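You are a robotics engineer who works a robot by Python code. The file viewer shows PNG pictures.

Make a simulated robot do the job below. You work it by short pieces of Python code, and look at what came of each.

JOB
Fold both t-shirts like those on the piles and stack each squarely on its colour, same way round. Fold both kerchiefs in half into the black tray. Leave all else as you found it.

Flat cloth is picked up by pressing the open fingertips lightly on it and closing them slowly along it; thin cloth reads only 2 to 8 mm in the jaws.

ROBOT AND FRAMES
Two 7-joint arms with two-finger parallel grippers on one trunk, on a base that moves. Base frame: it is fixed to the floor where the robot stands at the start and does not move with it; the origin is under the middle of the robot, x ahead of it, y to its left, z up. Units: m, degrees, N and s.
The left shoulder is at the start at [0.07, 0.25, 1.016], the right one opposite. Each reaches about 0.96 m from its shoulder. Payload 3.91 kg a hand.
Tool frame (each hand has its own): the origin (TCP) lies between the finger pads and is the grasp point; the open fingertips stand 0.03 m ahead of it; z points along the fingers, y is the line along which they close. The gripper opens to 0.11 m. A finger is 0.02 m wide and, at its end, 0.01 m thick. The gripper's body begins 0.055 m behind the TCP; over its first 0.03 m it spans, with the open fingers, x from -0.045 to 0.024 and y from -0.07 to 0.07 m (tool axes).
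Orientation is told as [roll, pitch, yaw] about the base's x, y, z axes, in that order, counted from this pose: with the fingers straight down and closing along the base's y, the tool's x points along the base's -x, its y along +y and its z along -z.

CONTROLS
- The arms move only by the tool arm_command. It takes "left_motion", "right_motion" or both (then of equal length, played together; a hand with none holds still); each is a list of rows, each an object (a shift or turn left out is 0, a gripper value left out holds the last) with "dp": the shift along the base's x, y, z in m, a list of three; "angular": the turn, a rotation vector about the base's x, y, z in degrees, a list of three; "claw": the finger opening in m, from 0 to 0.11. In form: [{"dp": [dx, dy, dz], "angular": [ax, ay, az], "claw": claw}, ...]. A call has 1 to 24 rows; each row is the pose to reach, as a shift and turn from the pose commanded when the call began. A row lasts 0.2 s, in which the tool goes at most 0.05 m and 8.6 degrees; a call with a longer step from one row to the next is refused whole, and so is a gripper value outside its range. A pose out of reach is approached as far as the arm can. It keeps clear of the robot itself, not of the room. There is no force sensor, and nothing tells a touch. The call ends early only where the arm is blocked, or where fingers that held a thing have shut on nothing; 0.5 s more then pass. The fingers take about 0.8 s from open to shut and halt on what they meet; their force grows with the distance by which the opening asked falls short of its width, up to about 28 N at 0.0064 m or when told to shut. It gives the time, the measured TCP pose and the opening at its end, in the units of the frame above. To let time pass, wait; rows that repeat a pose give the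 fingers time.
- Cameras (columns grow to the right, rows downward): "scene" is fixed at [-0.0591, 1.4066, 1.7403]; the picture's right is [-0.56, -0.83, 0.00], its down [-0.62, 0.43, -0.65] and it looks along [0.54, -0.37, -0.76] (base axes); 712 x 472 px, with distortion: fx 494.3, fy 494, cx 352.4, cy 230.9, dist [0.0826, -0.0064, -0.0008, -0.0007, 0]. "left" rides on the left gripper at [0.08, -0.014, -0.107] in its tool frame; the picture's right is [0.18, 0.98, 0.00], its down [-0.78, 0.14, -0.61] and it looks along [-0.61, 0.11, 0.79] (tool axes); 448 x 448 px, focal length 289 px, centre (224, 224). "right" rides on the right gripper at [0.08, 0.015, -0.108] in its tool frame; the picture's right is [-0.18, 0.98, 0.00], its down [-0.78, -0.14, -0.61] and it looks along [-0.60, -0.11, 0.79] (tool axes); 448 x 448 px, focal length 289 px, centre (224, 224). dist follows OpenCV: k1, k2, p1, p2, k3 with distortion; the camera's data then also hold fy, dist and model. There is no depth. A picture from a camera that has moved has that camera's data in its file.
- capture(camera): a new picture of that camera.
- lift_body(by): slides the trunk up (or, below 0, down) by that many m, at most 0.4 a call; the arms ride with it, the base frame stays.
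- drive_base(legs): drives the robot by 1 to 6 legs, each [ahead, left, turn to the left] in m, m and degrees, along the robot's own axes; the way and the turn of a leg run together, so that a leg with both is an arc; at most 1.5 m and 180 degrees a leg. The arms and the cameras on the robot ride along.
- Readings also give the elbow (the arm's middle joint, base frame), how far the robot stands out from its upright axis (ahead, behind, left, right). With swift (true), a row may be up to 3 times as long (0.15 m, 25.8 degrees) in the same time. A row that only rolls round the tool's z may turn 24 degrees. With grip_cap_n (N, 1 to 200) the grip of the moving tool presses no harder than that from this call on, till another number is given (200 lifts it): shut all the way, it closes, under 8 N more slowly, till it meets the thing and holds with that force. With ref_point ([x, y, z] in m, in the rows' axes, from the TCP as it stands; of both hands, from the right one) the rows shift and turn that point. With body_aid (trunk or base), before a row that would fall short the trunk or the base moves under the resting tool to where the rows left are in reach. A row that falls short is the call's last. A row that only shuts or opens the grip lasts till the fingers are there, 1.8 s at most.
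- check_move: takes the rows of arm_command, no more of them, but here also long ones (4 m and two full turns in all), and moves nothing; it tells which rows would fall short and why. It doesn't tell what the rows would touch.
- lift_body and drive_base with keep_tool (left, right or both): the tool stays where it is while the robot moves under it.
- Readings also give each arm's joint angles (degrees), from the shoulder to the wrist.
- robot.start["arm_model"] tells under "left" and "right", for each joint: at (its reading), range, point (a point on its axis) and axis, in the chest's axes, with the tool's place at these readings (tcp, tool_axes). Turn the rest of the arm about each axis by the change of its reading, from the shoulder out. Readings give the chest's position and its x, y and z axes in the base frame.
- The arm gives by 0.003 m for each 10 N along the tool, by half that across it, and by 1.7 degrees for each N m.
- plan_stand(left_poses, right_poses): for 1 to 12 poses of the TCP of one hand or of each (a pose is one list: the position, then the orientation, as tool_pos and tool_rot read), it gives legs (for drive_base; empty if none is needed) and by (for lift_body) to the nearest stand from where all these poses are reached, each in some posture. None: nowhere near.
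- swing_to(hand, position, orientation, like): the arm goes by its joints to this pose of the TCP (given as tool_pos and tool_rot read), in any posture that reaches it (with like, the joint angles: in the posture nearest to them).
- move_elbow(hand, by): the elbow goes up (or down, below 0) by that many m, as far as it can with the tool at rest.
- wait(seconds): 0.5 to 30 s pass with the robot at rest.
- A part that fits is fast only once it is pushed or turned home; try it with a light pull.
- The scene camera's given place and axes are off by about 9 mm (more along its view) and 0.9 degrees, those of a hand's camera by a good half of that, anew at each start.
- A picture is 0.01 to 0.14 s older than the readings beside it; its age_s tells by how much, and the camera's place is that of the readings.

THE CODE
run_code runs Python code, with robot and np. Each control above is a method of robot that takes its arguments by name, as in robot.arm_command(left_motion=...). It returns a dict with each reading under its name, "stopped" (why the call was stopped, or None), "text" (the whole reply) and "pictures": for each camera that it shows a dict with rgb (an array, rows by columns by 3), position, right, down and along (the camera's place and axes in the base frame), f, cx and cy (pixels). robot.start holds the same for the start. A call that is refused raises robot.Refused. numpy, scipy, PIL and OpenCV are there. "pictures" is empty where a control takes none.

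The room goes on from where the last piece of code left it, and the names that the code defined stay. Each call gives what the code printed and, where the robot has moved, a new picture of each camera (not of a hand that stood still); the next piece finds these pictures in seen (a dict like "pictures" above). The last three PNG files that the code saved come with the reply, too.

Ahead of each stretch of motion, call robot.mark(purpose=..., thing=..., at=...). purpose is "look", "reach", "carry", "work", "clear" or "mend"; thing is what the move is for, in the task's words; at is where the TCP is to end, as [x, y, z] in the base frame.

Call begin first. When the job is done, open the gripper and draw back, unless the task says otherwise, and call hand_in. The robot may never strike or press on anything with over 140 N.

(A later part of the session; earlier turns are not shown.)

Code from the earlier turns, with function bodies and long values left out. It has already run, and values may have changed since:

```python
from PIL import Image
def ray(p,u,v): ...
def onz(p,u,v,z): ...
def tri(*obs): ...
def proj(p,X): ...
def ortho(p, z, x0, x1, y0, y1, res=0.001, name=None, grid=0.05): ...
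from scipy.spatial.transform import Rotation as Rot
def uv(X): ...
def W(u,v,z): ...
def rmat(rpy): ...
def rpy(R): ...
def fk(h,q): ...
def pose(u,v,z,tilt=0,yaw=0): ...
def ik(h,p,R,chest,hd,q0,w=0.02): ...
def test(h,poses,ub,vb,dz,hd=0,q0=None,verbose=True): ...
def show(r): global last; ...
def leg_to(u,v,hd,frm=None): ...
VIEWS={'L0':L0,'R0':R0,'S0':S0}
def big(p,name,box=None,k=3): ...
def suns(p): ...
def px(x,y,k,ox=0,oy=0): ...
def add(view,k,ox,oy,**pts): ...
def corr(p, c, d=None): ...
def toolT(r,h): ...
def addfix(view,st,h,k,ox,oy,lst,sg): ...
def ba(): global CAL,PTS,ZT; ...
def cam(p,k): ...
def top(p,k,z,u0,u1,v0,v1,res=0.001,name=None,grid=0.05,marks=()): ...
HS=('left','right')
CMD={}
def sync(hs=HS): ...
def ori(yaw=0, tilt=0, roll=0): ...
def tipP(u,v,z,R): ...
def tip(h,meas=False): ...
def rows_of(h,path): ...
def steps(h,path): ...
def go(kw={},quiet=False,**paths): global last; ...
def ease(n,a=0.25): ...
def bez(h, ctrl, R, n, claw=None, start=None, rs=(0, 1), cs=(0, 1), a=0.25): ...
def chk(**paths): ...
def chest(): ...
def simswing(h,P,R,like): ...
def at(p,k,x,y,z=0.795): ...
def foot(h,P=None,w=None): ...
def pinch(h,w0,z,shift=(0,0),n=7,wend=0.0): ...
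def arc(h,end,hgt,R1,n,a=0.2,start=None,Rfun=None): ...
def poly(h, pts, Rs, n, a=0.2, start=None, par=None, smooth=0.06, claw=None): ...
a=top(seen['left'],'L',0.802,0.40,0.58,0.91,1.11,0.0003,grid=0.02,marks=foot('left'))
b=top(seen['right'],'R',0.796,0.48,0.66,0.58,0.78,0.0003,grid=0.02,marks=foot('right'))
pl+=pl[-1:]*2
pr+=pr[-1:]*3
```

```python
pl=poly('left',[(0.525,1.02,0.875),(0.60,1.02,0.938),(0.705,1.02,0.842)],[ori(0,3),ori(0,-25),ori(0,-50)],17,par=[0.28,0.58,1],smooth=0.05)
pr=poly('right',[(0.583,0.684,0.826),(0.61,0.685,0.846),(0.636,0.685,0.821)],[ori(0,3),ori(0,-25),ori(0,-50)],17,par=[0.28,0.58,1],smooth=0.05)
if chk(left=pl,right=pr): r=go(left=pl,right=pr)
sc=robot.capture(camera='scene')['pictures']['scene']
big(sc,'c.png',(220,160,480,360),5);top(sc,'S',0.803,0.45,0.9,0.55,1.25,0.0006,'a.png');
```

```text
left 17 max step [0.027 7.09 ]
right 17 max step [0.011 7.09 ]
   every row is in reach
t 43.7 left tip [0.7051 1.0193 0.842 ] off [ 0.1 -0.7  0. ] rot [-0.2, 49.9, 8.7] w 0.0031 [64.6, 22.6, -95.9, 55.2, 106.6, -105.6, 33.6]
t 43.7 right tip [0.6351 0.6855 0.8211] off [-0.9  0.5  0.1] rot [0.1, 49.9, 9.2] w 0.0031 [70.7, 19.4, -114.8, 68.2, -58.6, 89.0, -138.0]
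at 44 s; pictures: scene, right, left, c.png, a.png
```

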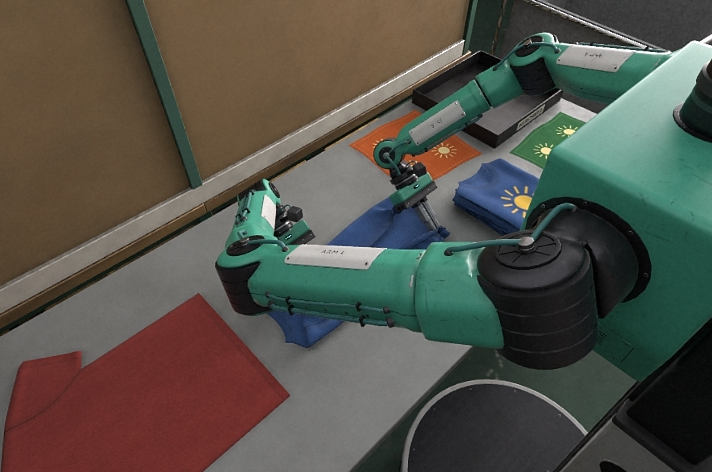

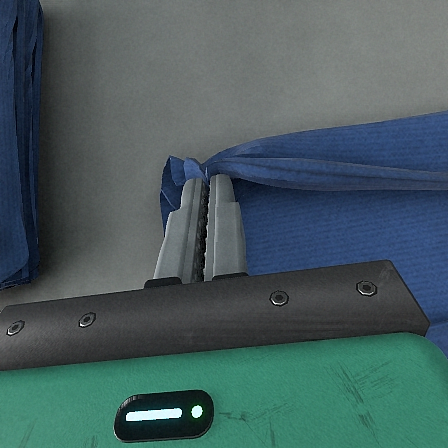

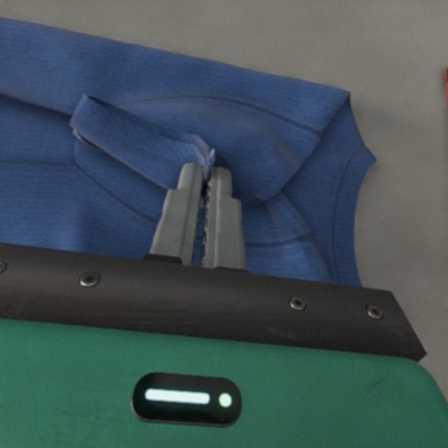

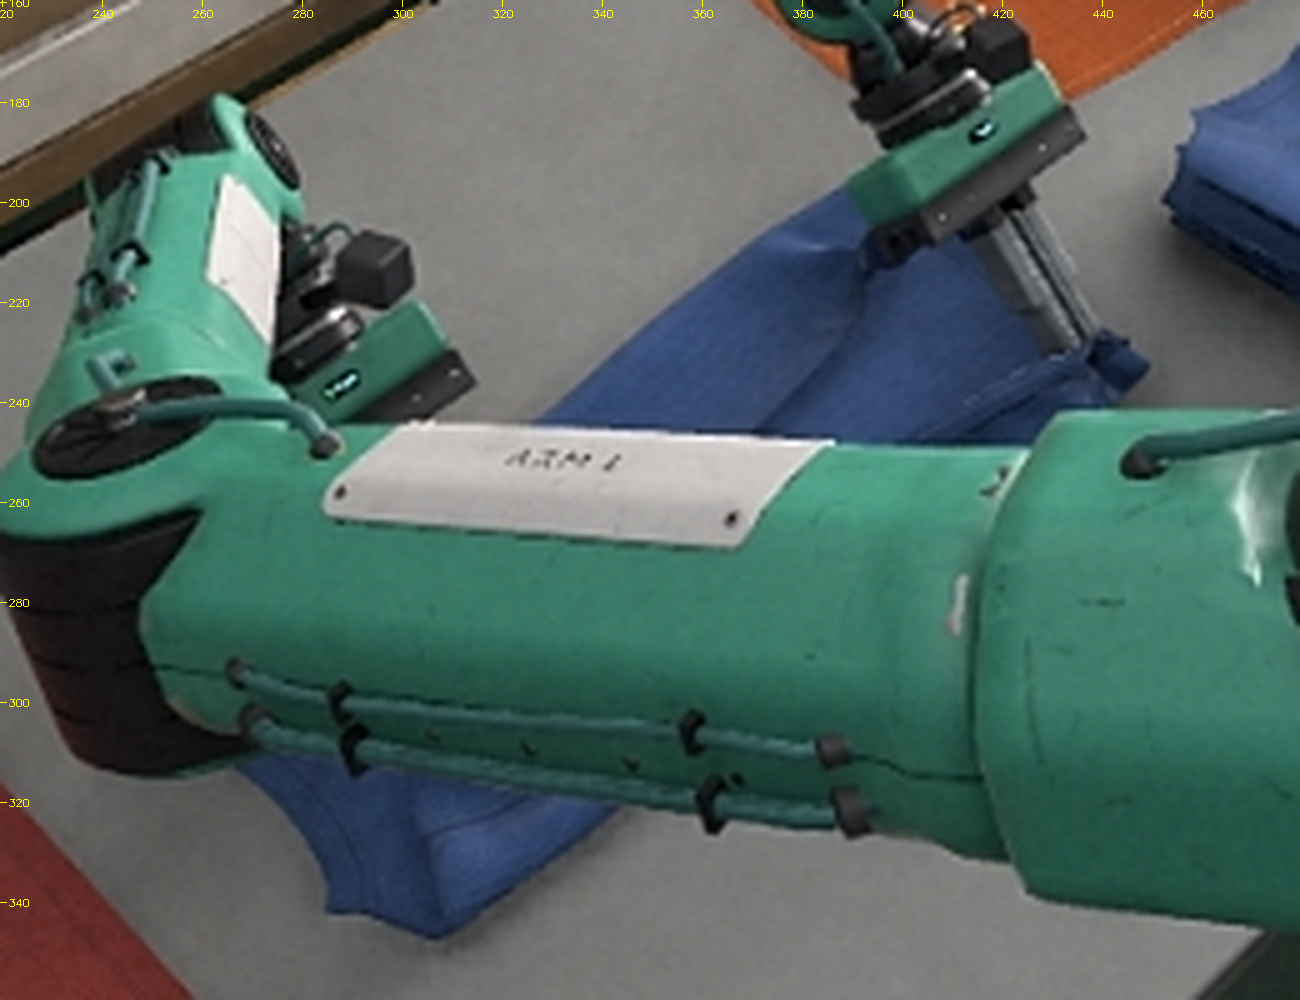

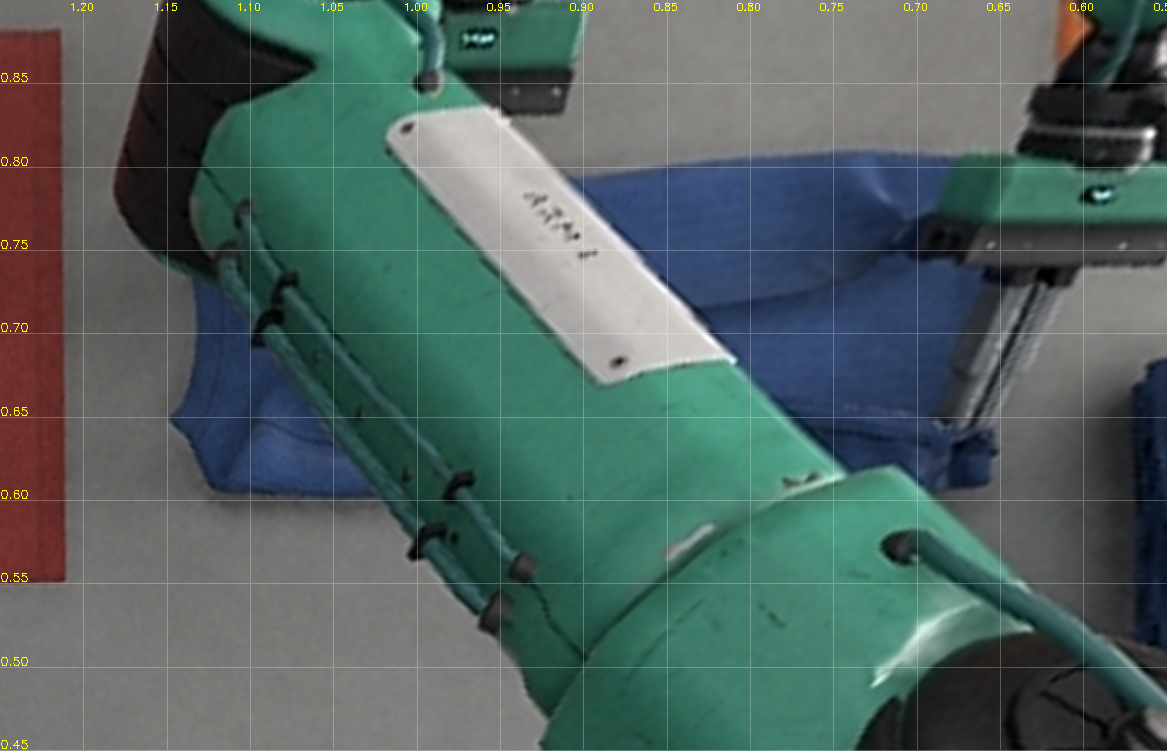

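```python
a=top(seen['left'],'L',0.812,0.55,0.8,0.85,1.18,0.0005,grid=0.05,marks=foot('left'));b=top(seen['right'],'R',0.805,0.55,0.8,0.6,0.9,0.0005,grid=0.05,marks=foot('right'))
Image.fromarray(np.hstack([a[:500],b[:500]])).save('b.png')
big(seen['right'],'c.png',(130,90,448,260),4)
```

```text
at 44 s; pictures: b.png, c.png
```

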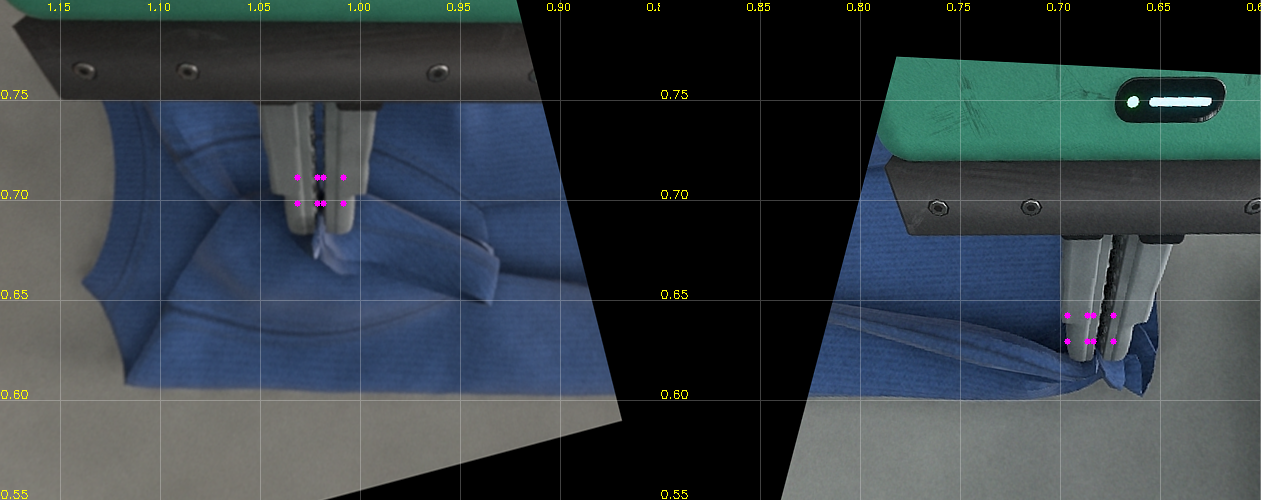

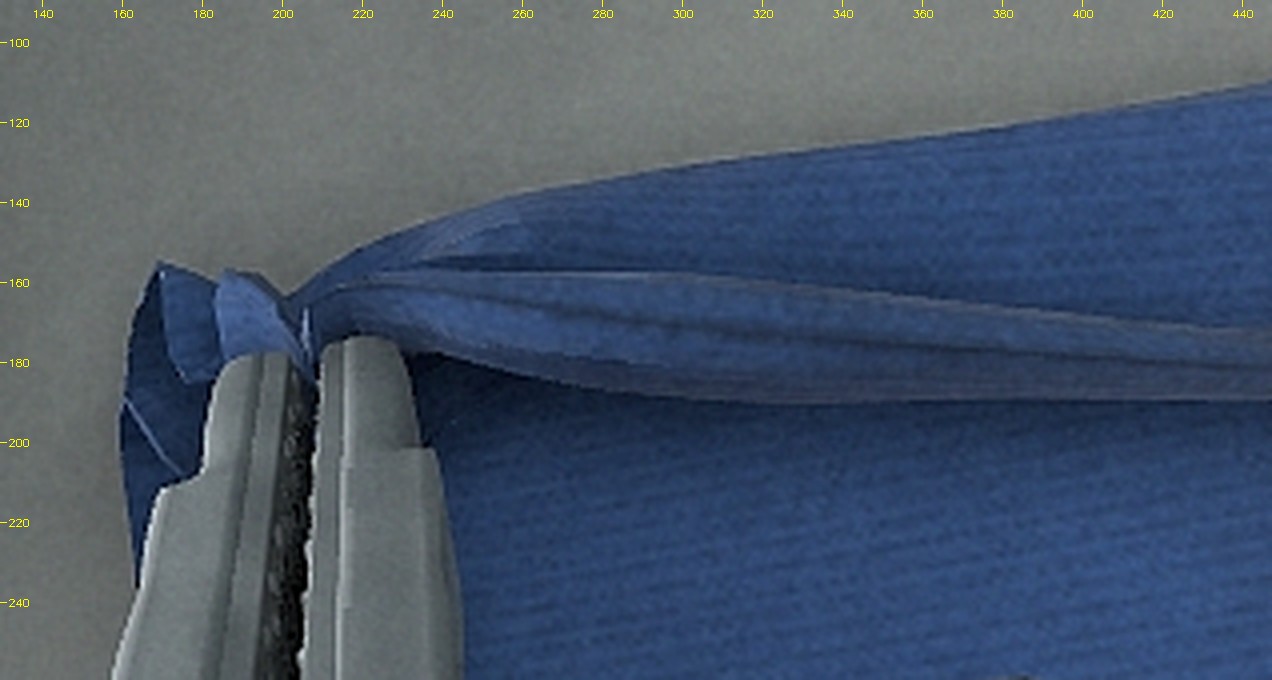

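```python
O=ori(0,-50)
pl=poly('left',[(0.738,1.02,0.838)],[O],4);pr=poly('right',[(0.658,0.683,0.819)],[O],4)
pl+=[tipP(0.740,1.02,0.837,O)+(0.02,),tipP(0.742,1.02,0.836,O)+(0.04,),tipP(0.748,1.02,0.836,O)+(0.05,)]
pr+=[tipP(0.659,0.681,0.818,O)+(0.02,),tipP(0.661,0.678,0.817,O)+(0.04,),tipP(0.667,0.676,0.817,O)+(0.05,)]
pl+=bez('left',[(0.79,1.02,0.85),(0.80,1.04,0.96)],ori(0,-20),7,claw=0.05,start=pl[-1][:2])
pr+=bez('right',[(0.71,0.676,0.83),(0.70,0.74,0.96)],ori(0,-20),7,claw=0.05,start=pr[-1][:2])
if chk(left=pl,right=pr): r=go(left=pl,right=pr)
```

```text
left 14 max step [0.028 5.714]
right 14 max step [0.034 5.714]
   every row is in reach
t 47.6 left tip [0.8003 1.0402 0.9601] off [0.3 0.2 0.1] rot [-0.2, 20.4, 9.3] w 0.0496 [79.9, 33.3, -95.2, 74.5, 98.2, -92.4, 41.3]
t 47.6 right tip [0.6994 0.7408 0.96  ] off [-0.6  0.8  0. ] rot [0.3, 19.9, 9.3] w 0.0496 [91.1, 22.6, -113.3, 91.9, -70.7, 75.0, -117.4]
at 48 s; pictures: scene, right, left
```

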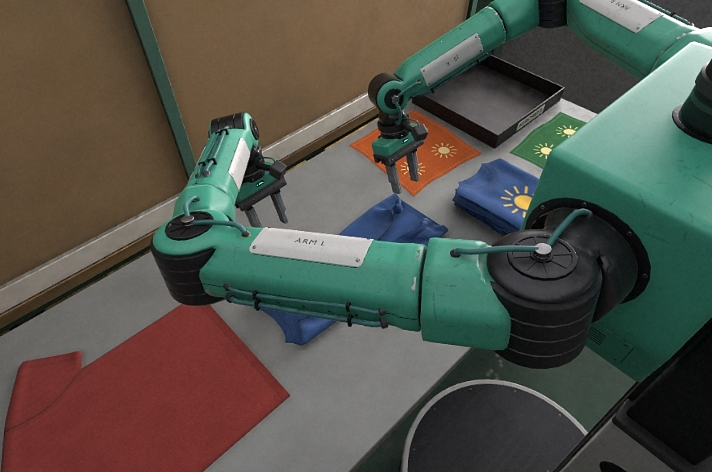

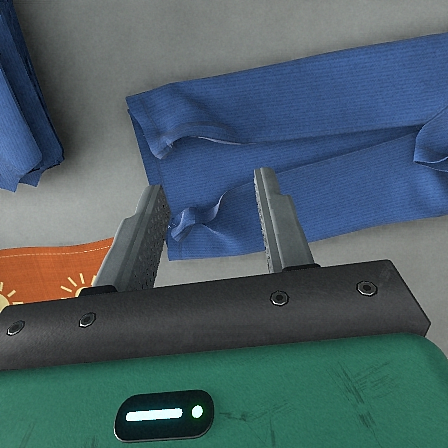

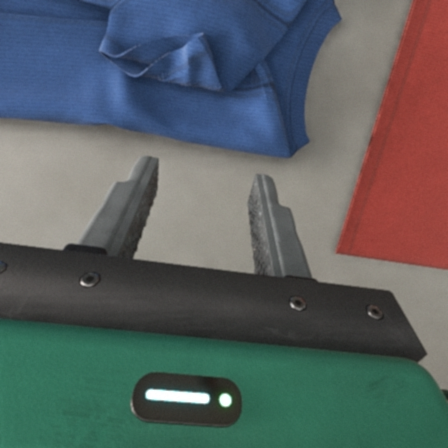

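```python
VIEWS['L5']=seen['left'];VIEWS['R5']=seen['right']
a=top(seen['left'],'L',0.803,0.55,0.87,0.88,1.2,0.0005);b=top(seen['right'],'R',0.803,0.55,0.87,0.6,0.98,0.0005)
Image.fromarray(np.hstack([a[:640],b[:640]])).save('b.png')
big(seen['left'],'c.png',(0,0,400,200),3);big(seen['right'],'d.png',(100,20,448,280),4)
```

```text
at 48 s; pictures: b.png, c.png, d.png
```

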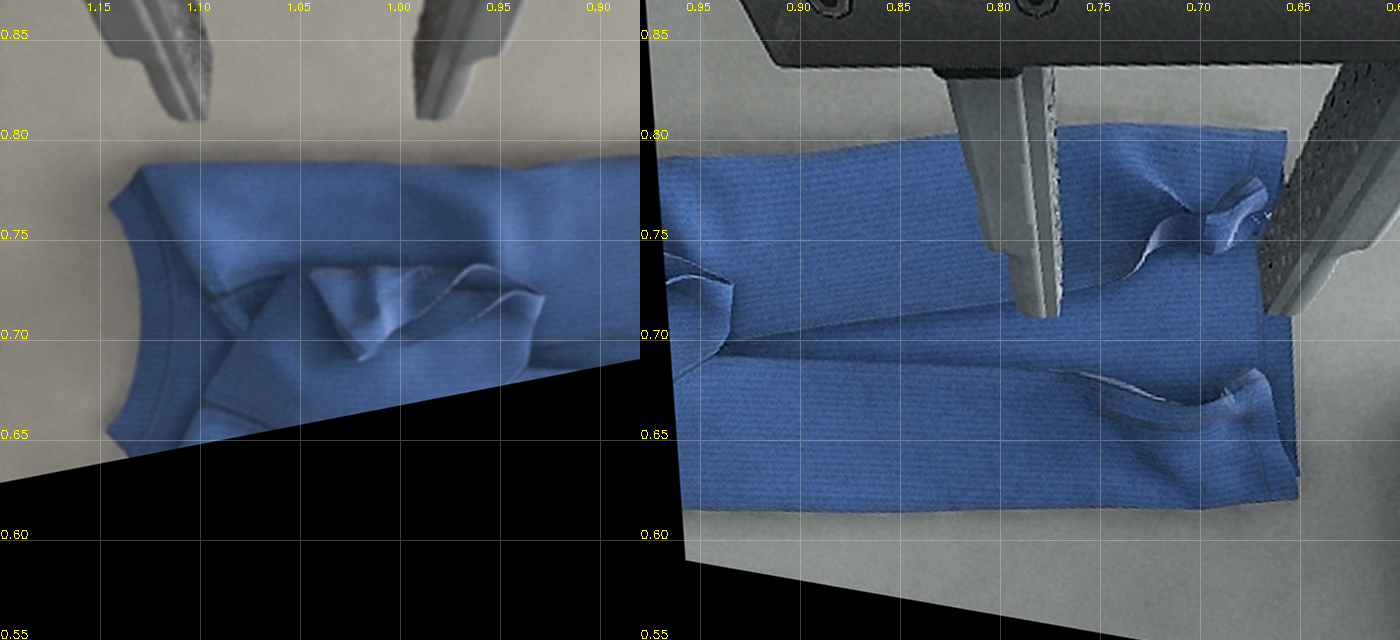

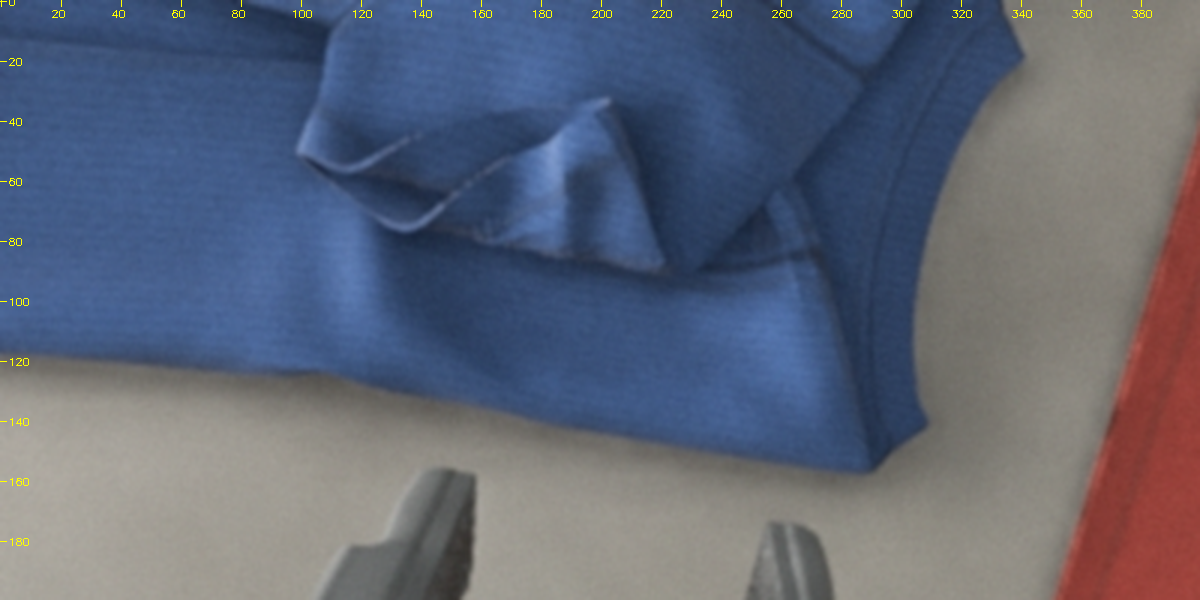

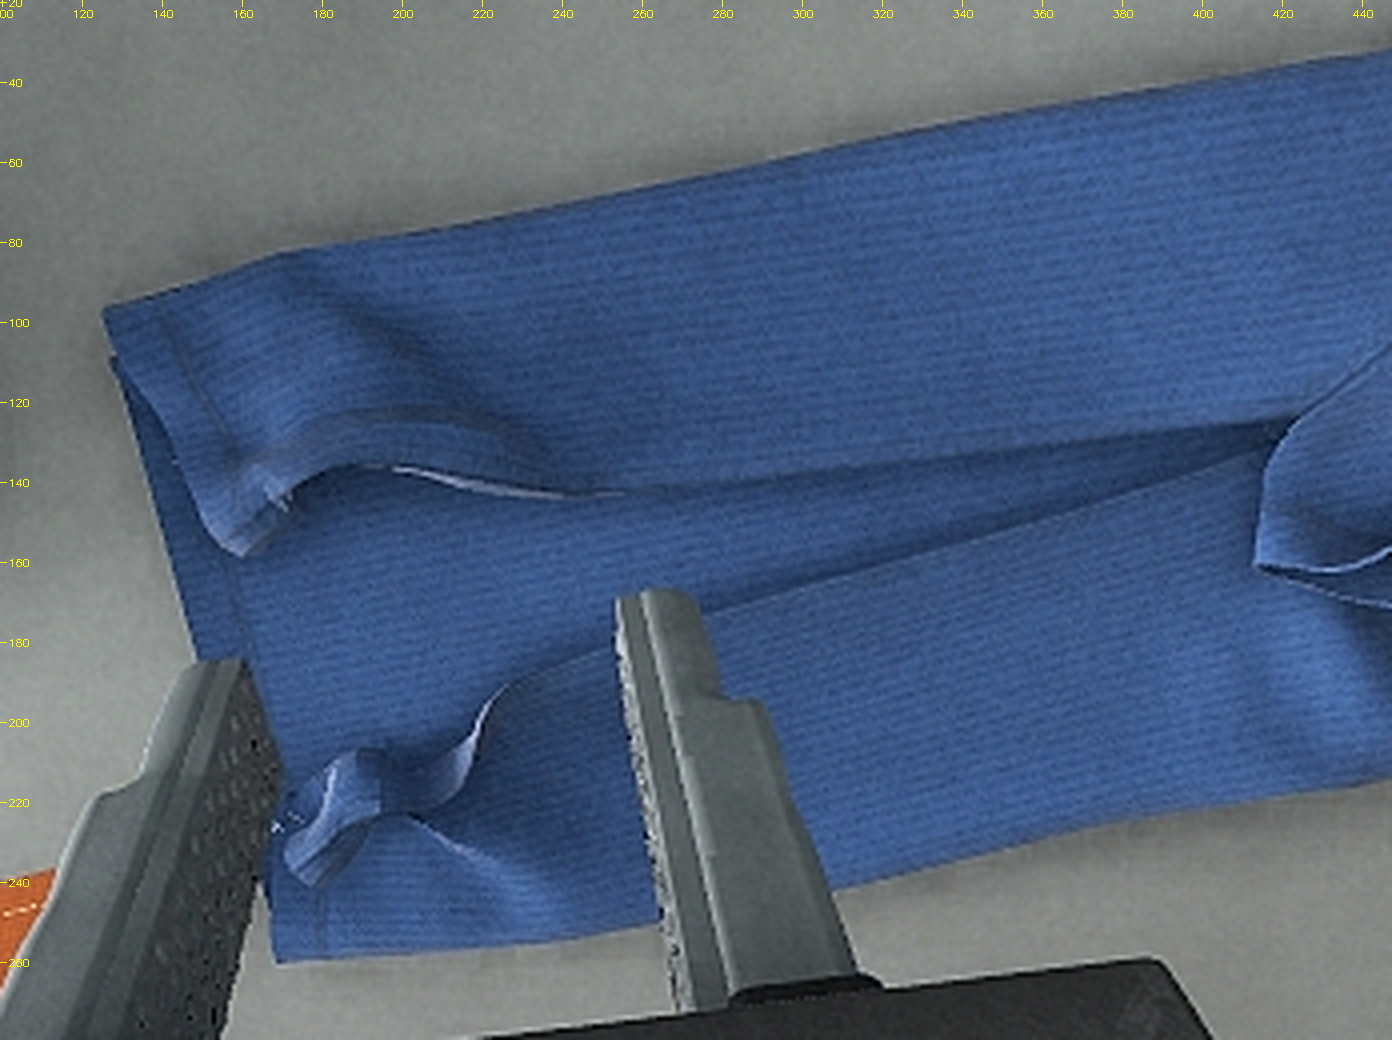

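```python
def P6(u,v,z,yaw=0,tilt=0,roll=0):
    p,R=tipP(u,v,z,ori(yaw,tilt,roll));return list(p)+list(rpy(R))
seqL=[P6(.777,1.11,.80,0,-15,-8),P6(.78,.9,1.02,0,-15,10),P6(.785,.675,.825,0,-15,25),P6(.785,.69,.8,0,-15,8),P6(.785,.9,1.08,0,-15,0),P6(.6,.66,1.13,50,-15,0),P6(.47,.55,1.1,90,-15,0),P6(.66,.55,.86,90,-15,5)]
seqR=[P6(.628,1.10,.80,0,15,-8),P6(.63,.9,1.02,0,15,10),P6(.635,.675,.825,0,15,25),P6(.635,.69,.8,0,15,8),P6(.635,.9,1.08,0,15,0),P6(.5,.55,1.13,50,15,0),P6(.47,.40,1.1,90,15,0),P6(.66,.40,.86,90,15,5)]
qRf=[80,30,-95,90,100,-75,60]
for ub,vb,dz,hd in[(0.183,0.817,0.30,0),(0.183,0.80,0.30,-20),(0.15,0.80,0.25,-30)]:
    print(ub,vb,dz,hd)
    test('left',seqL,ub,vb,dz,hd,q0=last['left_joint angles']);test('right',seqR,ub,vb,dz,hd,q0=qRf)
```

```text
0.183 0.817 0.3 0
l [0.7847 1.1142 0.8287] [ 62.  39. -90.  67.  91. -75.  27.] err 0.000 0.0 margin 40 elb [0.54 1.3  1.17]
l [0.7876 0.8948 1.0485] [  93.   16. -109.   77.  105.  -90.   57.] err 0.000 0.0 margin 25 elb [0.64 1.16 1.33]
l [0.792  0.6623 0.8513] [ 63. -23. -90.  26.  65. -93.  49.] err 0.031 8.4 margin 0 elb [0.57 0.89 1.15]
l [0.7927 0.6858 0.8287] [ 62. -23. -90.  17.  76. -84.  42.] err 0.007 1.8 margin 0 elb [0.57 0.89 1.15]
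l [0.7928 0.9    1.109 ] [  96.   22. -103.   80.  110.  -88.   56.] err 0.000 0.0 margin 27 elb [0.63 1.2  1.35]
l [0.605  0.6659 1.159 ] [ 104.    3. -100.   99.  112.  -67.  141.] err 0.000 0.0 margin 26 elb [0.64 1.07 1.41]
l [0.47   0.5578 1.129 ] [ 137.  -23. -118.  104.  149.  -26.  172.] err 0.016 6.7 margin 0 elb [0.5  0.89 1.58]
l [0.6626 0.5577 0.8889] [  69.  -13. -102.   64.   82.  -61.  168.] err 0.000 0.0 margin 4 elb [0.61 0.96 1.17]
r [0.6203 1.1042 0.8287] [ 46. -23. -90.  58.  31. -86.  85.] err 0.015 4.1 margin 0 elb [0.51 0.74 1.07]
r [0.6224 0.8948 1.0485] [ 82.  12. -96. 115.  62. -80. 104.] err 0.000 0.0 margin 29 elb [0.64 0.5  1.26]
r [0.628  0.6623 0.8513] [ 47.  52. -89. 115.  46. -44.  68.] err 0.000 0.0 margin 29 elb [0.44 0.26 1.14]
r [0.6273 0.6858 0.8287] [ 43.  41. -85. 113.  34. -68.  77.] err 0.000 0.0 margin 31 elb [0.47 0.32 1.09]
r [0.6272 0.9    1.109 ] [  98.    6. -101.  111.   79.  -82.  107.] err 0.000 0.0 margin 29 elb [0.65 0.54 1.37]
r [0.495  0.5441 1.159 ] [ 148.   75. -146.  144.  104.  -68.    9.] err 0.029 7.8 margin 0 elb [0.32 0.18 1.4 ]
r [0.47   0.3922 1.129 ] [ 88. 109. -89. 138. 103. -82. -62.] err 0.000 0.0 margin 6 elb [0.14 0.18 1.32]
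r [0.6626 0.3923 0.8889] [ 57.  70. -85.  97.  92. -63. -69.] err 0.000 0.0 margin 47 elb [0.38 0.2  1.23]
0.183 0.8 0.3 -20
l [0.7847 1.1142 0.8287] [ 50.  69. -84.  83.  95. -65.  30.] err 0.000 0.0 margin 50 elb [0.57 1.31 1.21]
l [0.7876 0.8948 1.0485] [  93.   49. -107.   98.  100.  -90.   66.] err 0.000 0.0 margin 25 elb [0.69 1.19 1.33]
l [0.792  0.6623 0.8513] [  71.    2. -108.   45.   92.  -92.   62.] err 0.000 0.0 margin 23 elb [0.68 0.88 1.18]
l [0.7927 0.6858 0.8287] [ 66.  15. -98.  59.  88. -80.  64.] err 0.000 0.0 margin 35 elb [0.7  0.97 1.16]
l [0.7928 0.9    1.109 ] [  97.   55. -103.  100.  106.  -89.   64.] err 0.000 0.0 margin 26 elb [0.67 1.22 1.34]
l [0.605  0.6659 1.159 ] [ 113.   27. -111.  118.  111.  -59.  151.] err 0.000 0.0 margin 21 elb [0.71 1.05 1.45]
l [0.47   0.5578 1.129 ] [ 149.  -20. -132.  119.  164.  -13.  172.] err 0.003 2.1 margin 0 elb [0.47 0.8  1.63]
l [0.6626 0.5577 0.8889] [ 100.   -7. -147.   86.  127.  -20.  172.] err 0.001 0.5 margin 0 elb [0.68 0.82 1.37]
r [0.6203 1.1042 0.8287] [ 31. -23. -90.  69.  14. -74.  71.] err 0.081 20.9 margin 0 elb [0.39 0.64 1.01]
r [0.6224 0.8948 1.0485] [ 76. -10. -92.  99.  62. -82.  88.] err 0.000 0.0 margin 13 elb [0.55 0.49 1.22]
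r [0.628  0.6623 0.8513] [ 49.  27. -87. 101.  55. -54.  51.] err 0.000 0.0 margin 43 elb [0.36 0.29 1.08]
r [0.6273 0.6858 0.8287] [ 48.  18. -89.  99.  39. -71.  63.] err 0.000 0.0 margin 41 elb [0.39 0.34 1.06]
r [0.6272 0.9    1.109 ] [ 91. -16. -94.  95.  76. -86.  91.] err 0.000 0.0 margin 7 elb [0.56 0.53 1.32]
r [0.495  0.5441 1.159 ] [ 96.  51. -91. 139.  90. -75.  19.] err 0.000 0.0 margin 5 elb [0.31 0.17 1.35]
r [0.47   0.3922 1.129 ] [ 90.  73. -91. 129. 102. -81. -55.] err 0.000 0.0 margin 15 elb [0.16 0.14 1.32]
r [0.6626 0.3923 0.8889] [ 66.  40. -90.  82.  90. -72. -71.] err 0.000 0.0 margin 43 elb [0.35 0.21 1.19]
0.15 0.8 0.25 -30
l [0.7847 1.1142 0.8287] [ 50.  83. -85.  87. 104. -63.  27.] err 0.000 0.0 margin 52 elb [0.58 1.3  1.23]
l [0.7876 0.8948 1.0485] [ 100.   64. -109.  101.  102.  -95.   65.] err 0.000 0.0 margin 20 elb [0.67 1.19 1.3 ]
l [0.792  0.6623 0.8513] [  78.   19. -111.   59.   98.  -92.   67.] err 0.000 0.0 margin 23 elb [0.71 0.89 1.18]
l [0.7927 0.6858 0.8287] [ 71.  31. -98.  70.  92. -81.  68.] err 0.000 0.0 margin 34 elb [0.72 0.98 1.15]
l [0.7928 0.9    1.109 ] [ 106.   69. -106.  102.  109.  -94.   63.] err 0.000 0.0 margin 21 elb [0.65 1.22 1.31]
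l [0.605  0.6659 1.159 ] [ 116.   42. -109.  120.  114.  -67.  151.] err 0.000 0.0 margin 21 elb [0.7  1.06 1.4 ]
l [0.47   0.5578 1.129 ] [ 153.   -8. -139.  123.  164.  -18.  172.] err 0.003 1.7 margin 0 elb [0.46 0.82 1.61]
l [0.6626 0.5577 0.8889] [ 106.    9. -147.   94.  126.  -22.  172.] err 0.002 1.8 margin 0 elb [0.69 0.83 1.36]
r [0.6203 1.1042 0.8287] [ 27. -23. -90.  76.  10. -70.  63.] err 0.115 28.6 margin 0 elb [0.31 0.62 0.94]
r [0.6224 0.8948 1.0485] [ 82. -21. -90.  87.  70. -79.  78.] err 0.000 0.0 margin 2 elb [0.48 0.5  1.22]
r [0.628  0.6623 0.8513] [ 57.  14. -87.  93.  64. -58.  43.] err 0.000 0.0 margin 37 elb [0.33 0.32 1.05]
r [0.6273 0.6858 0.8287] [ 56.   6. -91.  91.  48. -71.  57.] err 0.000 0.0 margin 29 elb [0.36 0.36 1.04]
r [0.6272 0.9    1.109 ] [ 95. -23. -90.  86.  80. -82.  79.] err 0.012 3.1 margin 0 elb [0.48 0.52 1.3 ]
r [0.495  0.5441 1.159 ] [102.  35. -90. 125. 100. -76.  10.] err 0.000 0.0 margin 19 elb [0.26 0.2  1.34]
r [0.47   0.3922 1.129 ] [100.  53. -95. 116. 109. -82. -57.] err 0.000 0.0 margin 28 elb [0.15 0.16 1.31]
r [0.6626 0.3923 0.8889] [ 75.  22. -94.  68.  96. -77. -77.] err 0.000 0.0 margin 38 elb [0.33 0.25 1.16]
at 48 s; pictures: none, as the robot has not moved
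```

```python
def oL(yaw=0,tilt=0,roll=0): return ori(yaw,tilt,roll)@Rot.from_euler('z',180,degrees=True).as_matrix()   # hand turned half round about its fingers
def P6R(u,v,z,R): p,R=tipP(u,v,z,R);return list(p)+list(rpy(R))
qLf=[70,35,-95,85,90,-80,-135]
print('A');test('left',[P6R(.777,1.11,.80,oL(0,0,-8)),P6R(.78,.9,1.03,oL(0,0,5))],0.183,0.93,0.2,q0=qLf);test('right',[P6(.628,1.10,.80,0,0,-8),P6(.63,.9,1.03,0,0,5)],0.183,0.93,0.2,q0=qRf)
print('B');test('left',[P6R(.78,.9,1.03,oL(0,0,5)),P6R(.785,.675,.825,oL(0,0,25)),P6R(.785,.69,.8,oL(0,0,8)),P6R(.785,.88,1.08,oL()),P6R(.64,.66,1.13,oL(50)),P6R(.47,.55,1.1,oL(90)),P6R(.66,.55,.86,oL(90,0,8))],0.11,0.67,0.2,q0=qLf)
test('right',[P6(.63,.9,1.03,0,0,5),P6(.635,.675,.825,0,0,25),P6(.635,.69,.8,0,0,8),P6(.635,.88,1.08),P6(.54,.55,1.13,50),P6(.47,.40,1.1,90),P6(.66,.40,.86,90,0,8)],0.11,0.67,0.2,q0=qRf)
print('swing')
Pt,Rt=tipP(0.63,1.07-0.113,0.99,ori(0,0,-4))
qR=simswing('right',Pt,Rt,[70,5,-95,95,60,-80,90])
```

```text
A
l [0.777  1.1142 0.8297] [  70.   40.  -92.   92.   79.  -70. -127.] err 0.000 0.0 margin 45 elb [0.55 1.42 1.11]
l [0.78   0.8974 1.0599] [ 103.    9. -103.   82.  103.  -86. -109.] err 0.000 0.0 margin 29 elb [0.64 1.22 1.3 ]
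r [0.628  1.1042 0.8297] [  72.  -10. -101.   78.   74.  -87.   92.] err 0.000 0.0 margin 13 elb [0.62 0.77 1.09]
r [0.63   0.8974 1.0599] [101.  27. -97. 118.  98. -79.  90.] err 0.000 0.0 margin 26 elb [0.61 0.51 1.29]
B
l [0.78   0.8974 1.0599] [ 102.   35. -104.   83.   97.  -88. -134.] err 0.000 0.0 margin 27 elb [0.51 1.13 1.28]
l [0.785  0.6623 0.8522] [  80.   -6. -107.   47.   79.  -92. -123.] err 0.000 0.0 margin 17 elb [0.57 0.86 1.14]
l [0.785  0.6858 0.8297] [  76.    6.  -99.   59.   79.  -81. -124.] err 0.000 0.0 margin 29 elb [0.57 0.94 1.12]
l [0.785 0.88  1.11 ] [ 105.   34. -102.   80.  103.  -89. -135.] err 0.000 0.0 margin 26 elb [0.51 1.13 1.3 ]
l [0.64 0.66 1.16] [ 115.   17. -101.   96.  114.  -84.  -54.] err 0.000 0.0 margin 31 elb [0.53 1.01 1.38]
l [0.47 0.55 1.13] [115.   1. -94. 109. 113. -79.  14.] err 0.000 0.0 margin 24 elb [0.54 0.91 1.38]
l [0.6642 0.55   0.8897] [  81.   -1. -100.   72.   93.  -81.  -17.] err 0.000 0.0 margin 22 elb [0.57 0.89 1.15]
r [0.63   0.8974 1.0599] [ 97. -11. -94.  72.  99. -82.  82.] err 0.000 0.0 margin 12 elb [0.56 0.52 1.26]
r [0.635  0.6623 0.8522] [ 65.  30. -88. 101.  76. -61.  69.] err 0.000 0.0 margin 43 elb [0.5  0.24 1.07]
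r [0.635  0.6858 0.8297] [ 69.  19. -94.  94.  71. -74.  77.] err 0.000 0.0 margin 41 elb [0.54 0.31 1.08]
r [0.635 0.88  1.11 ] [104. -12. -95.  69. 106. -88.  80.] err 0.000 0.0 margin 11 elb [0.55 0.52 1.31]
r [0.54 0.55 1.16] [ 119.   38. -100.  122.  114.  -85.   31.] err 0.000 0.0 margin 22 elb [0.46 0.19 1.37]
r [0.47 0.4  1.13] [ 122.   67. -104.  138.  110.  -91.  -20.] err 0.000 0.0 margin 6 elb [0.33 0.06 1.3 ]
r [0.6642 0.4    0.8897] [  83.   48. -101.   99.   89.  -80.  -40.] err 0.000 0.0 margin 35 elb [0.45 0.13 1.18]
swing
[  85.   -4. -101.   92.   85.  -84.   96.] 8.458307951502555e-07 0.00043790762253600047 19.338255646500997
0.0 [0.699  0.7393 0.9641] elb [0.6309 0.4268 1.3145] [-0.33 -0.05 -0.94]
0.12 [0.6719 0.8679 0.998 ] elb [0.6382 0.4488 1.3101] [-0.47  0.37 -0.8 ]
0.25 [0.6763 0.9715 1.055 ] elb [0.6441 0.4711 1.3055] [-0.44  0.7  -0.56]
0.38 [0.7109 1.0392 1.1034] elb [0.6487 0.4937 1.3008] [-0.24  0.9  -0.36]
0.5 [0.7564 1.07   1.1184] elb [0.6518 0.5166 1.296 ] [ 0.04  0.95 -0.31]
0.62 [0.7851 1.0698 1.0935] elb [0.6536 0.5396 1.2911] [ 0.28  0.85 -0.44]
0.75 [0.7738 1.0464 1.0444] elb [0.6541 0.5627 1.2863] [ 0.35  0.63 -0.69]
0.88 [0.7168 1.0069 1.0003] elb [0.6531 0.5858 1.2816] [ 0.24  0.31 -0.92]
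1.0 [0.63  0.957 0.99 ] elb [0.6507 0.6087 1.277 ] [ 0.01 -0.07 -1.  ]
at 48 s; pictures: none, as the robot has not moved
```

```python
robot.mark(purpose='reach',thing='blue t-shirt, shoulders',at=list(W(0.777,1.11,0.83)))
show(robot.drive_base(legs=[leg_to(0.183,0.93,0)]));sync()
def turnpath(h,ctrl,y0,y1,t0,t1,r0,r1,n,claw=None,a=0.15,start=None):
    b=bez(h,ctrl,CMD[h][1] if start is None else start[1],n,claw=claw,a=a,start=start);out=[]
    for (p,R,c),e in zip(b,ease(n,a)):
        X=uv(p+0.03*R[:,2]);Ri=ori(0,t0+(t1-t0)*e,r0+(r1-r0)*e)@Rot.from_euler('z',-(y0+(y1-y0)*e),degrees=True).as_matrix()
        out.append(tipP(*X,Ri)+(c,))
    return out
pl=turnpath('left',[(0.82,1.14,0.97),(0.777,1.11,0.94)],0,-180,-20,-12,0,-8,14,claw=0.03)
pr=turnpath('right',[(0.60,0.90,0.97),(0.628,1.10,0.94)],0,-180,-20,12,0,-8,14,claw=0.03)
print(np.abs(pl[-1][1]-oL(0,-12,-8)).max())
chk(left=pl,right=pr)
```

```text
t 49.3 stopped None
  left [0.8098 1.1586 0.9878] [-0.3, 20.1, 9.3] w 0.0496 [79.9, 33.6, -95.2, 74.9, 98.0, -92.2, 41.4]
  right [0.7095 0.8591 0.9887] [-0.1, 19.9, 9.2] w 0.0496 [91.1, 22.4, -113.3, 91.8, -70.7, 75.2, -117.3]
  base [0.1804 0.9292] 9.3 chest z 1.3144
0.0
left 14 max step [6.000e-03 1.523e+01]
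right 14 max step [ 0.024 15.666]
   left hand would fall short: row 14 (row 14: joint 3, 7 at its end (1 is at the shoulder); short by 0.002 m and 34.0 degrees; another posture of the arm reaches the last pose; with body_aid the robot looks for a place from which the rows are in reach)
right hand would fall short: row 14 (row 14: joint 7 at its end (1 is at the shoulder); short by 0.003 m and 98.0 degrees; another posture of the arm reaches the last pose; with body_aid the robot looks for a place from which the rows are in reach)
at 49 s; pictures: scene, right, left
```

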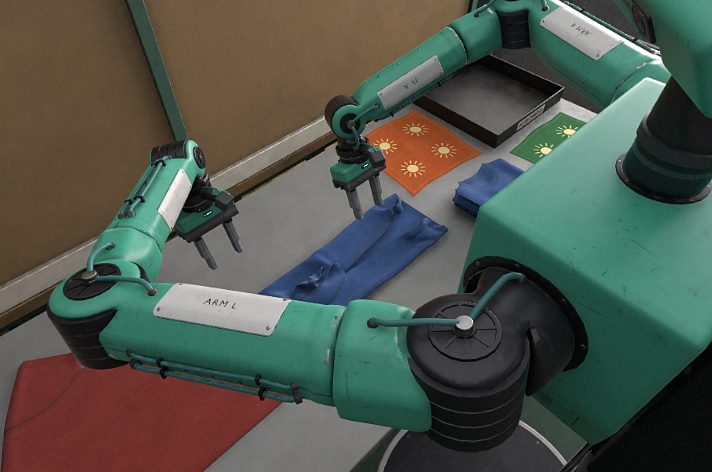

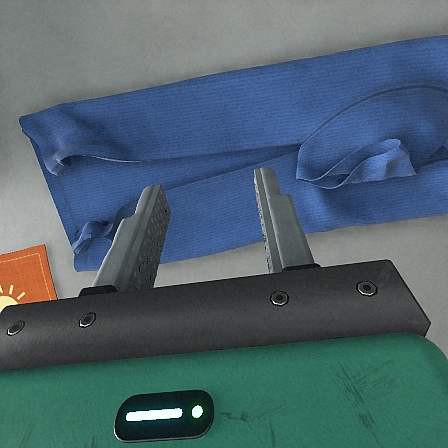

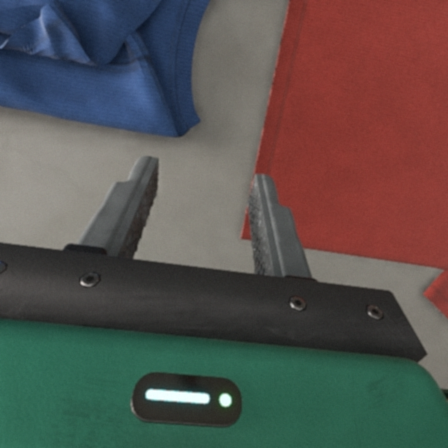

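```python
def rows_of(h,path):
    p0,R0_=CMD[h];out=[];prev=np.zeros(3)
    for e in path:
        rv=Rot.from_matrix(e[1]@R0_.T).as_rotvec(degrees=True);n=np.linalg.norm(rv)
        if n>90:
            alt=rv*(1-360/n)
            if np.linalg.norm(alt-prev)<np.linalg.norm(rv-prev): rv=alt
        prev=rv
        d={'dp':[float(x) for x in e[0]-p0],'angular':[float(x) for x in rv]}
        if len(e)>2 and e[2] is not None: d['claw']=float(np.clip(e[2],0,0.11))
        out.append(d)
    return out
if chk(left=pl,right=pr):
    go(dict(swift=True),left=pl,right=pr)
    VIEWS['L6']=robot.capture(camera='left')['pictures']['left'];VIEWS['R6']=robot.capture(camera='right')['pictures']['right']
```

```text
left 14 max step [6.000e-03 1.523e+01]
right 14 max step [ 0.024 15.666]
   every row is in reach
t 52.5 left tip [0.7765 1.108  0.9398] off [-0.5 -2.  -0.2] rot [8.1, -12.2, -171.1] w 0.0299 [73.7, 36.9, -89.0, 86.2, 91.9, -82.1, -131.3]
t 52.5 right tip [0.628  1.0981 0.9397] off [ 0.  -1.9 -0.3] rot [8.4, 11.9, -170.8] w 0.0296 [92.5, -15.2, -116.5, 89.1, -97.1, 74.1, 107.5]
at 52 s; pictures: scene, right, left
```

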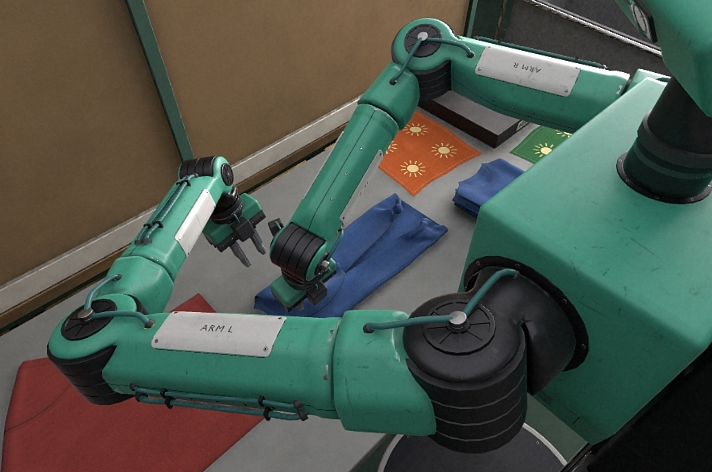

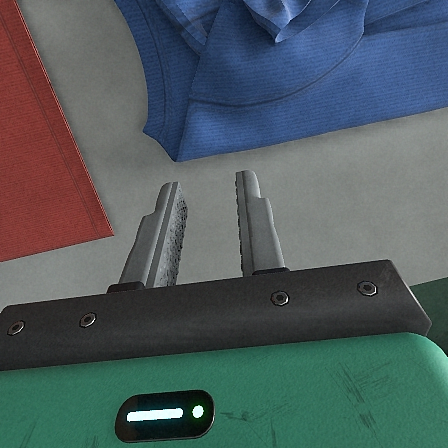

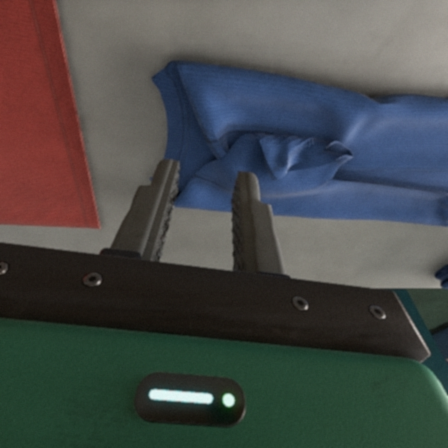

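```python
L6,R6=VIEWS['L6'],VIEWS['R6']
print('rhN',at(L6,'L',99,228,0.797),at(R6,'R',114,236,0.797),uv(PTS['rhN']))
def T(*o): 
    X,res=tri(*[(cam(p,k),x,y) for p,k,x,y in o]);return uv(X),res
print('far neck',T((L6,'L',152,78),(VIEWS['L5'],'L',309,141)))
print('far corner',T((L6,'L',172,61),(VIEWS['L5'],'L',290,157)))
print('near neck',T((R6,'R',143,131),(VIEWS['L5'],'L',341,19)))
print('near corner',T((R6,'R',176,161),(L6,'L',173,205)))
print('sleeve tip',T((R6,'R',278,42),(VIEWS['L5'],'L',202,33),(L6,'L',279,179)))
a=top(L6,'L',0.803,0.56,0.84,0.95,1.2,0.0004,grid=0.02);b=top(R6,'R',0.803,0.56,0.84,0.95,1.2,0.0004,grid=0.02)
Image.fromarray(np.hstack([a[:700],b[:700]])).save('b.png')
```

```text
rhN [0.5437 1.2103 0.797 ] [0.5553 1.2126 0.797 ] [0.5554 1.2101 0.7951]
far neck (array([0.7678, 1.1415, 0.8145]), [0.0005, 0.0005])
far corner (array([0.7858, 1.1258, 0.8187]), [0.0008, 0.0008])
near neck (array([0.6551, 1.1476, 0.8035]), [0.0004, 0.0004])
near corner (array([0.6264, 1.1194, 0.823 ]), [0.0043, 0.0043])
sleeve tip (array([0.7017, 1.0214, 0.8472]), [0.0048, 0.0012, 0.0058])
at 52 s; pictures: b.png
```

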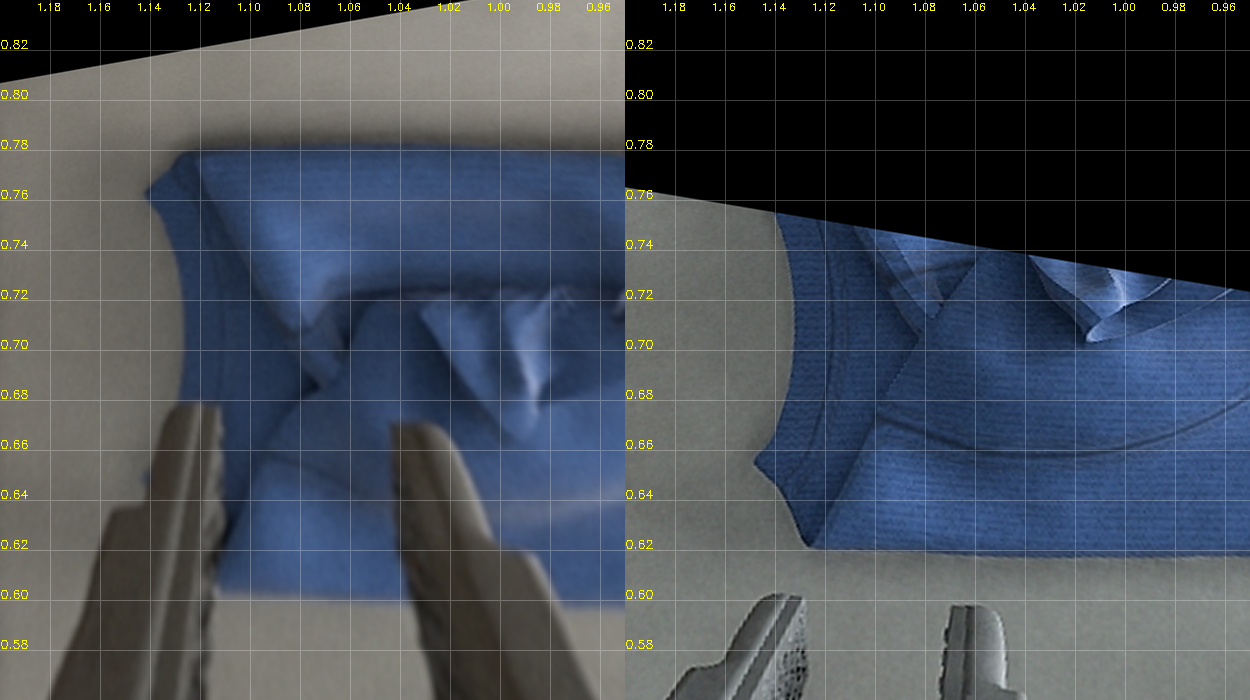

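```python
show(robot.lift_body(by=-0.10))
for h in HS: CMD[h]=(CMD[h][0]+np.array([0,0,-0.10]),CMD[h][1])
print(tip('left'),tip('left',True),tip('right'),tip('right',True))
VIEWS['L7']=robot.capture(camera='left')['pictures']['left'];VIEWS['R7']=robot.capture(camera='right')['pictures']['right']
a=top(VIEWS['L7'],'L',0.808,0.68,0.84,1.0,1.2,0.0003,grid=0.02,marks=foot('left',tipP(0.772,1.109,0.8,CMD['left'][1])));b=top(VIEWS['R7'],'R',0.805,0.57,0.73,1.0,1.2,0.0003,grid=0.02,marks=foot('right',tipP(0.634,1.106,0.8,CMD['right'][1])))
Image.fromarray(np.hstack([a[:530],b[:530]])).save('b.png')
chk(left=bez('left',[(0.772,1.109,0.8045)],CMD['left'][1],4),right=bez('right',[(0.634,1.106,0.8005)],CMD['right'][1],4))
```

```text
t 54.3 stopped None
  left [0.783  1.1127 0.8705] [8.1, -12.2, -171.0] w 0.0299 [73.7, 36.9, -88.8, 86.2, 91.9, -82.3, -131.2]
  right [0.6216 1.1024 0.8695] [8.1, 12.0, -170.8] w 0.0296 [92.4, -14.9, -116.3, 89.4, -97.4, 74.1, 107.6]
  base [0.1804 0.9289] 9.3 chest z 1.2141
[0.777 1.11  0.84 ] [0.7767 1.1085 0.8415] [0.628 1.1   0.84 ] [0.6278 1.0982 0.8404]
left 4 max step [0.012 0.   ]
right 4 max step [0.013 0.   ]
   every row is in reach
at 54 s; pictures: scene, right, left, b.png
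```

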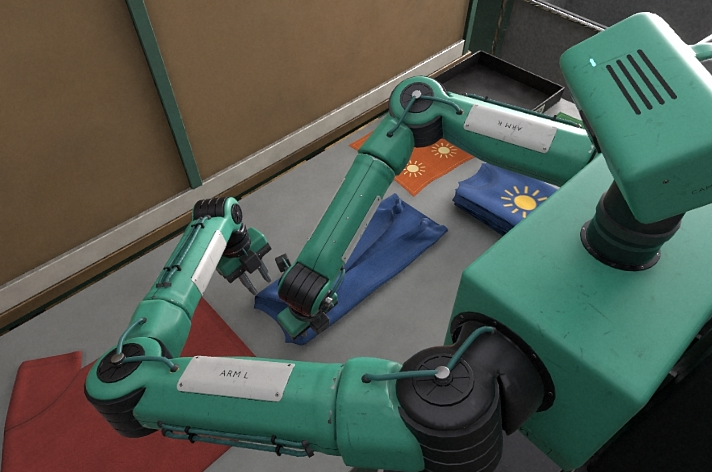

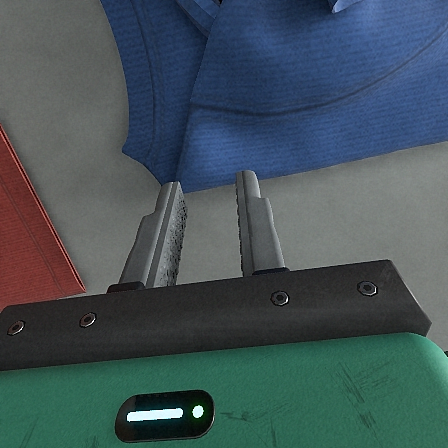

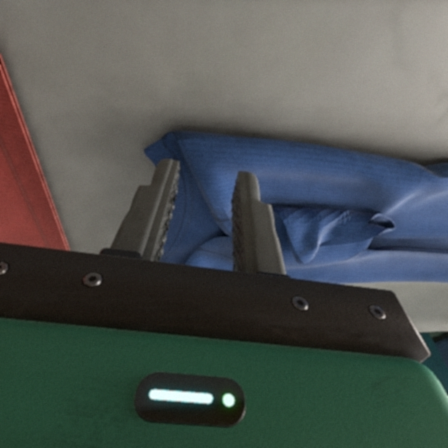

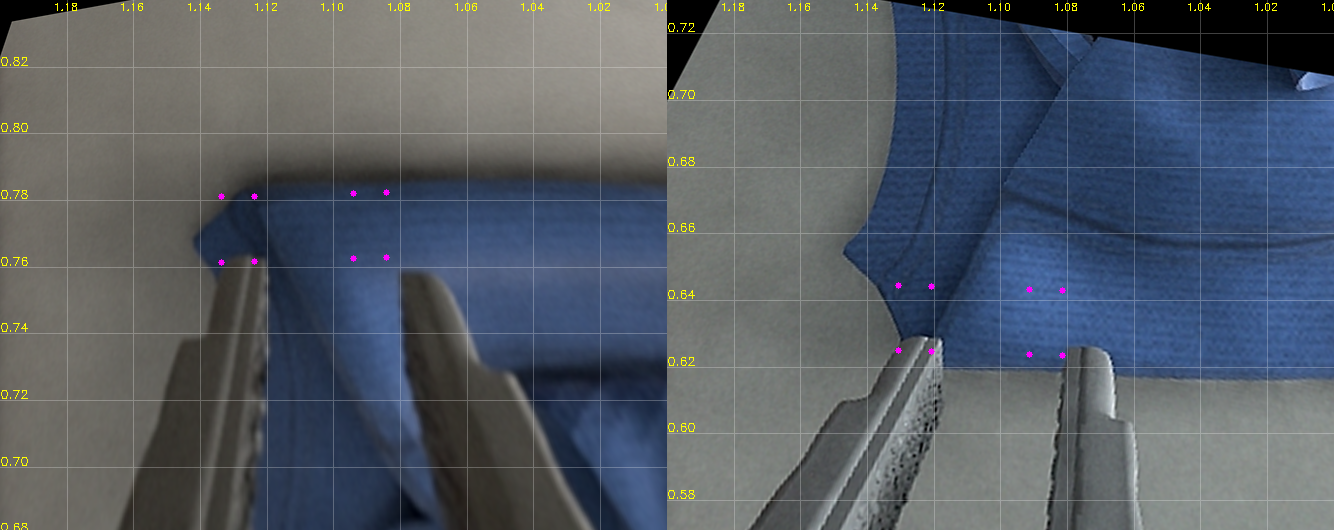

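```python
r=go(left=bez('left',[(0.771,1.110,0.8045)],CMD['left'][1],4),right=bez('right',[(0.635,1.107,0.8005)],CMD['right'][1],4))
zl=tip('left',True)[2];zr=tip('right',True)[2]
if zl-0.8045>0.002 and zr-0.8005>0.002:
    robot.mark(purpose='work',thing='blue t-shirt, half fold',at=list(W(0.78,0.68,0.85)))
    pl=pinch('left',0.03,zl-0.004,(0,-0.010),n=4);pr=pinch('right',0.03,zr-0.004,(0,-0.010),n=4)
    r=go(left=pl+pl[-1:]*2,right=pr+pr[-1:]*2)
```

```text
t 55.5 left tip [0.7703 1.1084 0.807 ] off [-0.7 -1.6  2.5] rot [8.1, -12.1, -171.0] w 0.0296 [70.9, 36.4, -89.8, 85.0, 90.0, -79.5, -132.0]
t 55.5 right tip [0.635  1.1051 0.8045] off [ 0.  -1.9  4. ] rot [8.1, 12.1, -170.8] w 0.0289 [86.1, -15.4, -116.5, 84.5, -102.2, 75.0, 105.7]
t 56.8 left tip [0.771  1.099  0.8059] off [ 0.  -1.   2.9] rot [8.1, -12.0, -170.9] w 0.0037 [70.8, 35.4, -89.7, 84.8, 89.7, -79.4, -131.0]
t 56.8 right tip [0.6351 1.0959 0.8036] off [ 0.1 -1.1  3.1] rot [8.3, 11.9, -171.2] w 0.0031 [86.3, -14.2, -116.7, 85.8, -102.3, 74.9, 106.2]
at 57 s; pictures: scene, right, left
```

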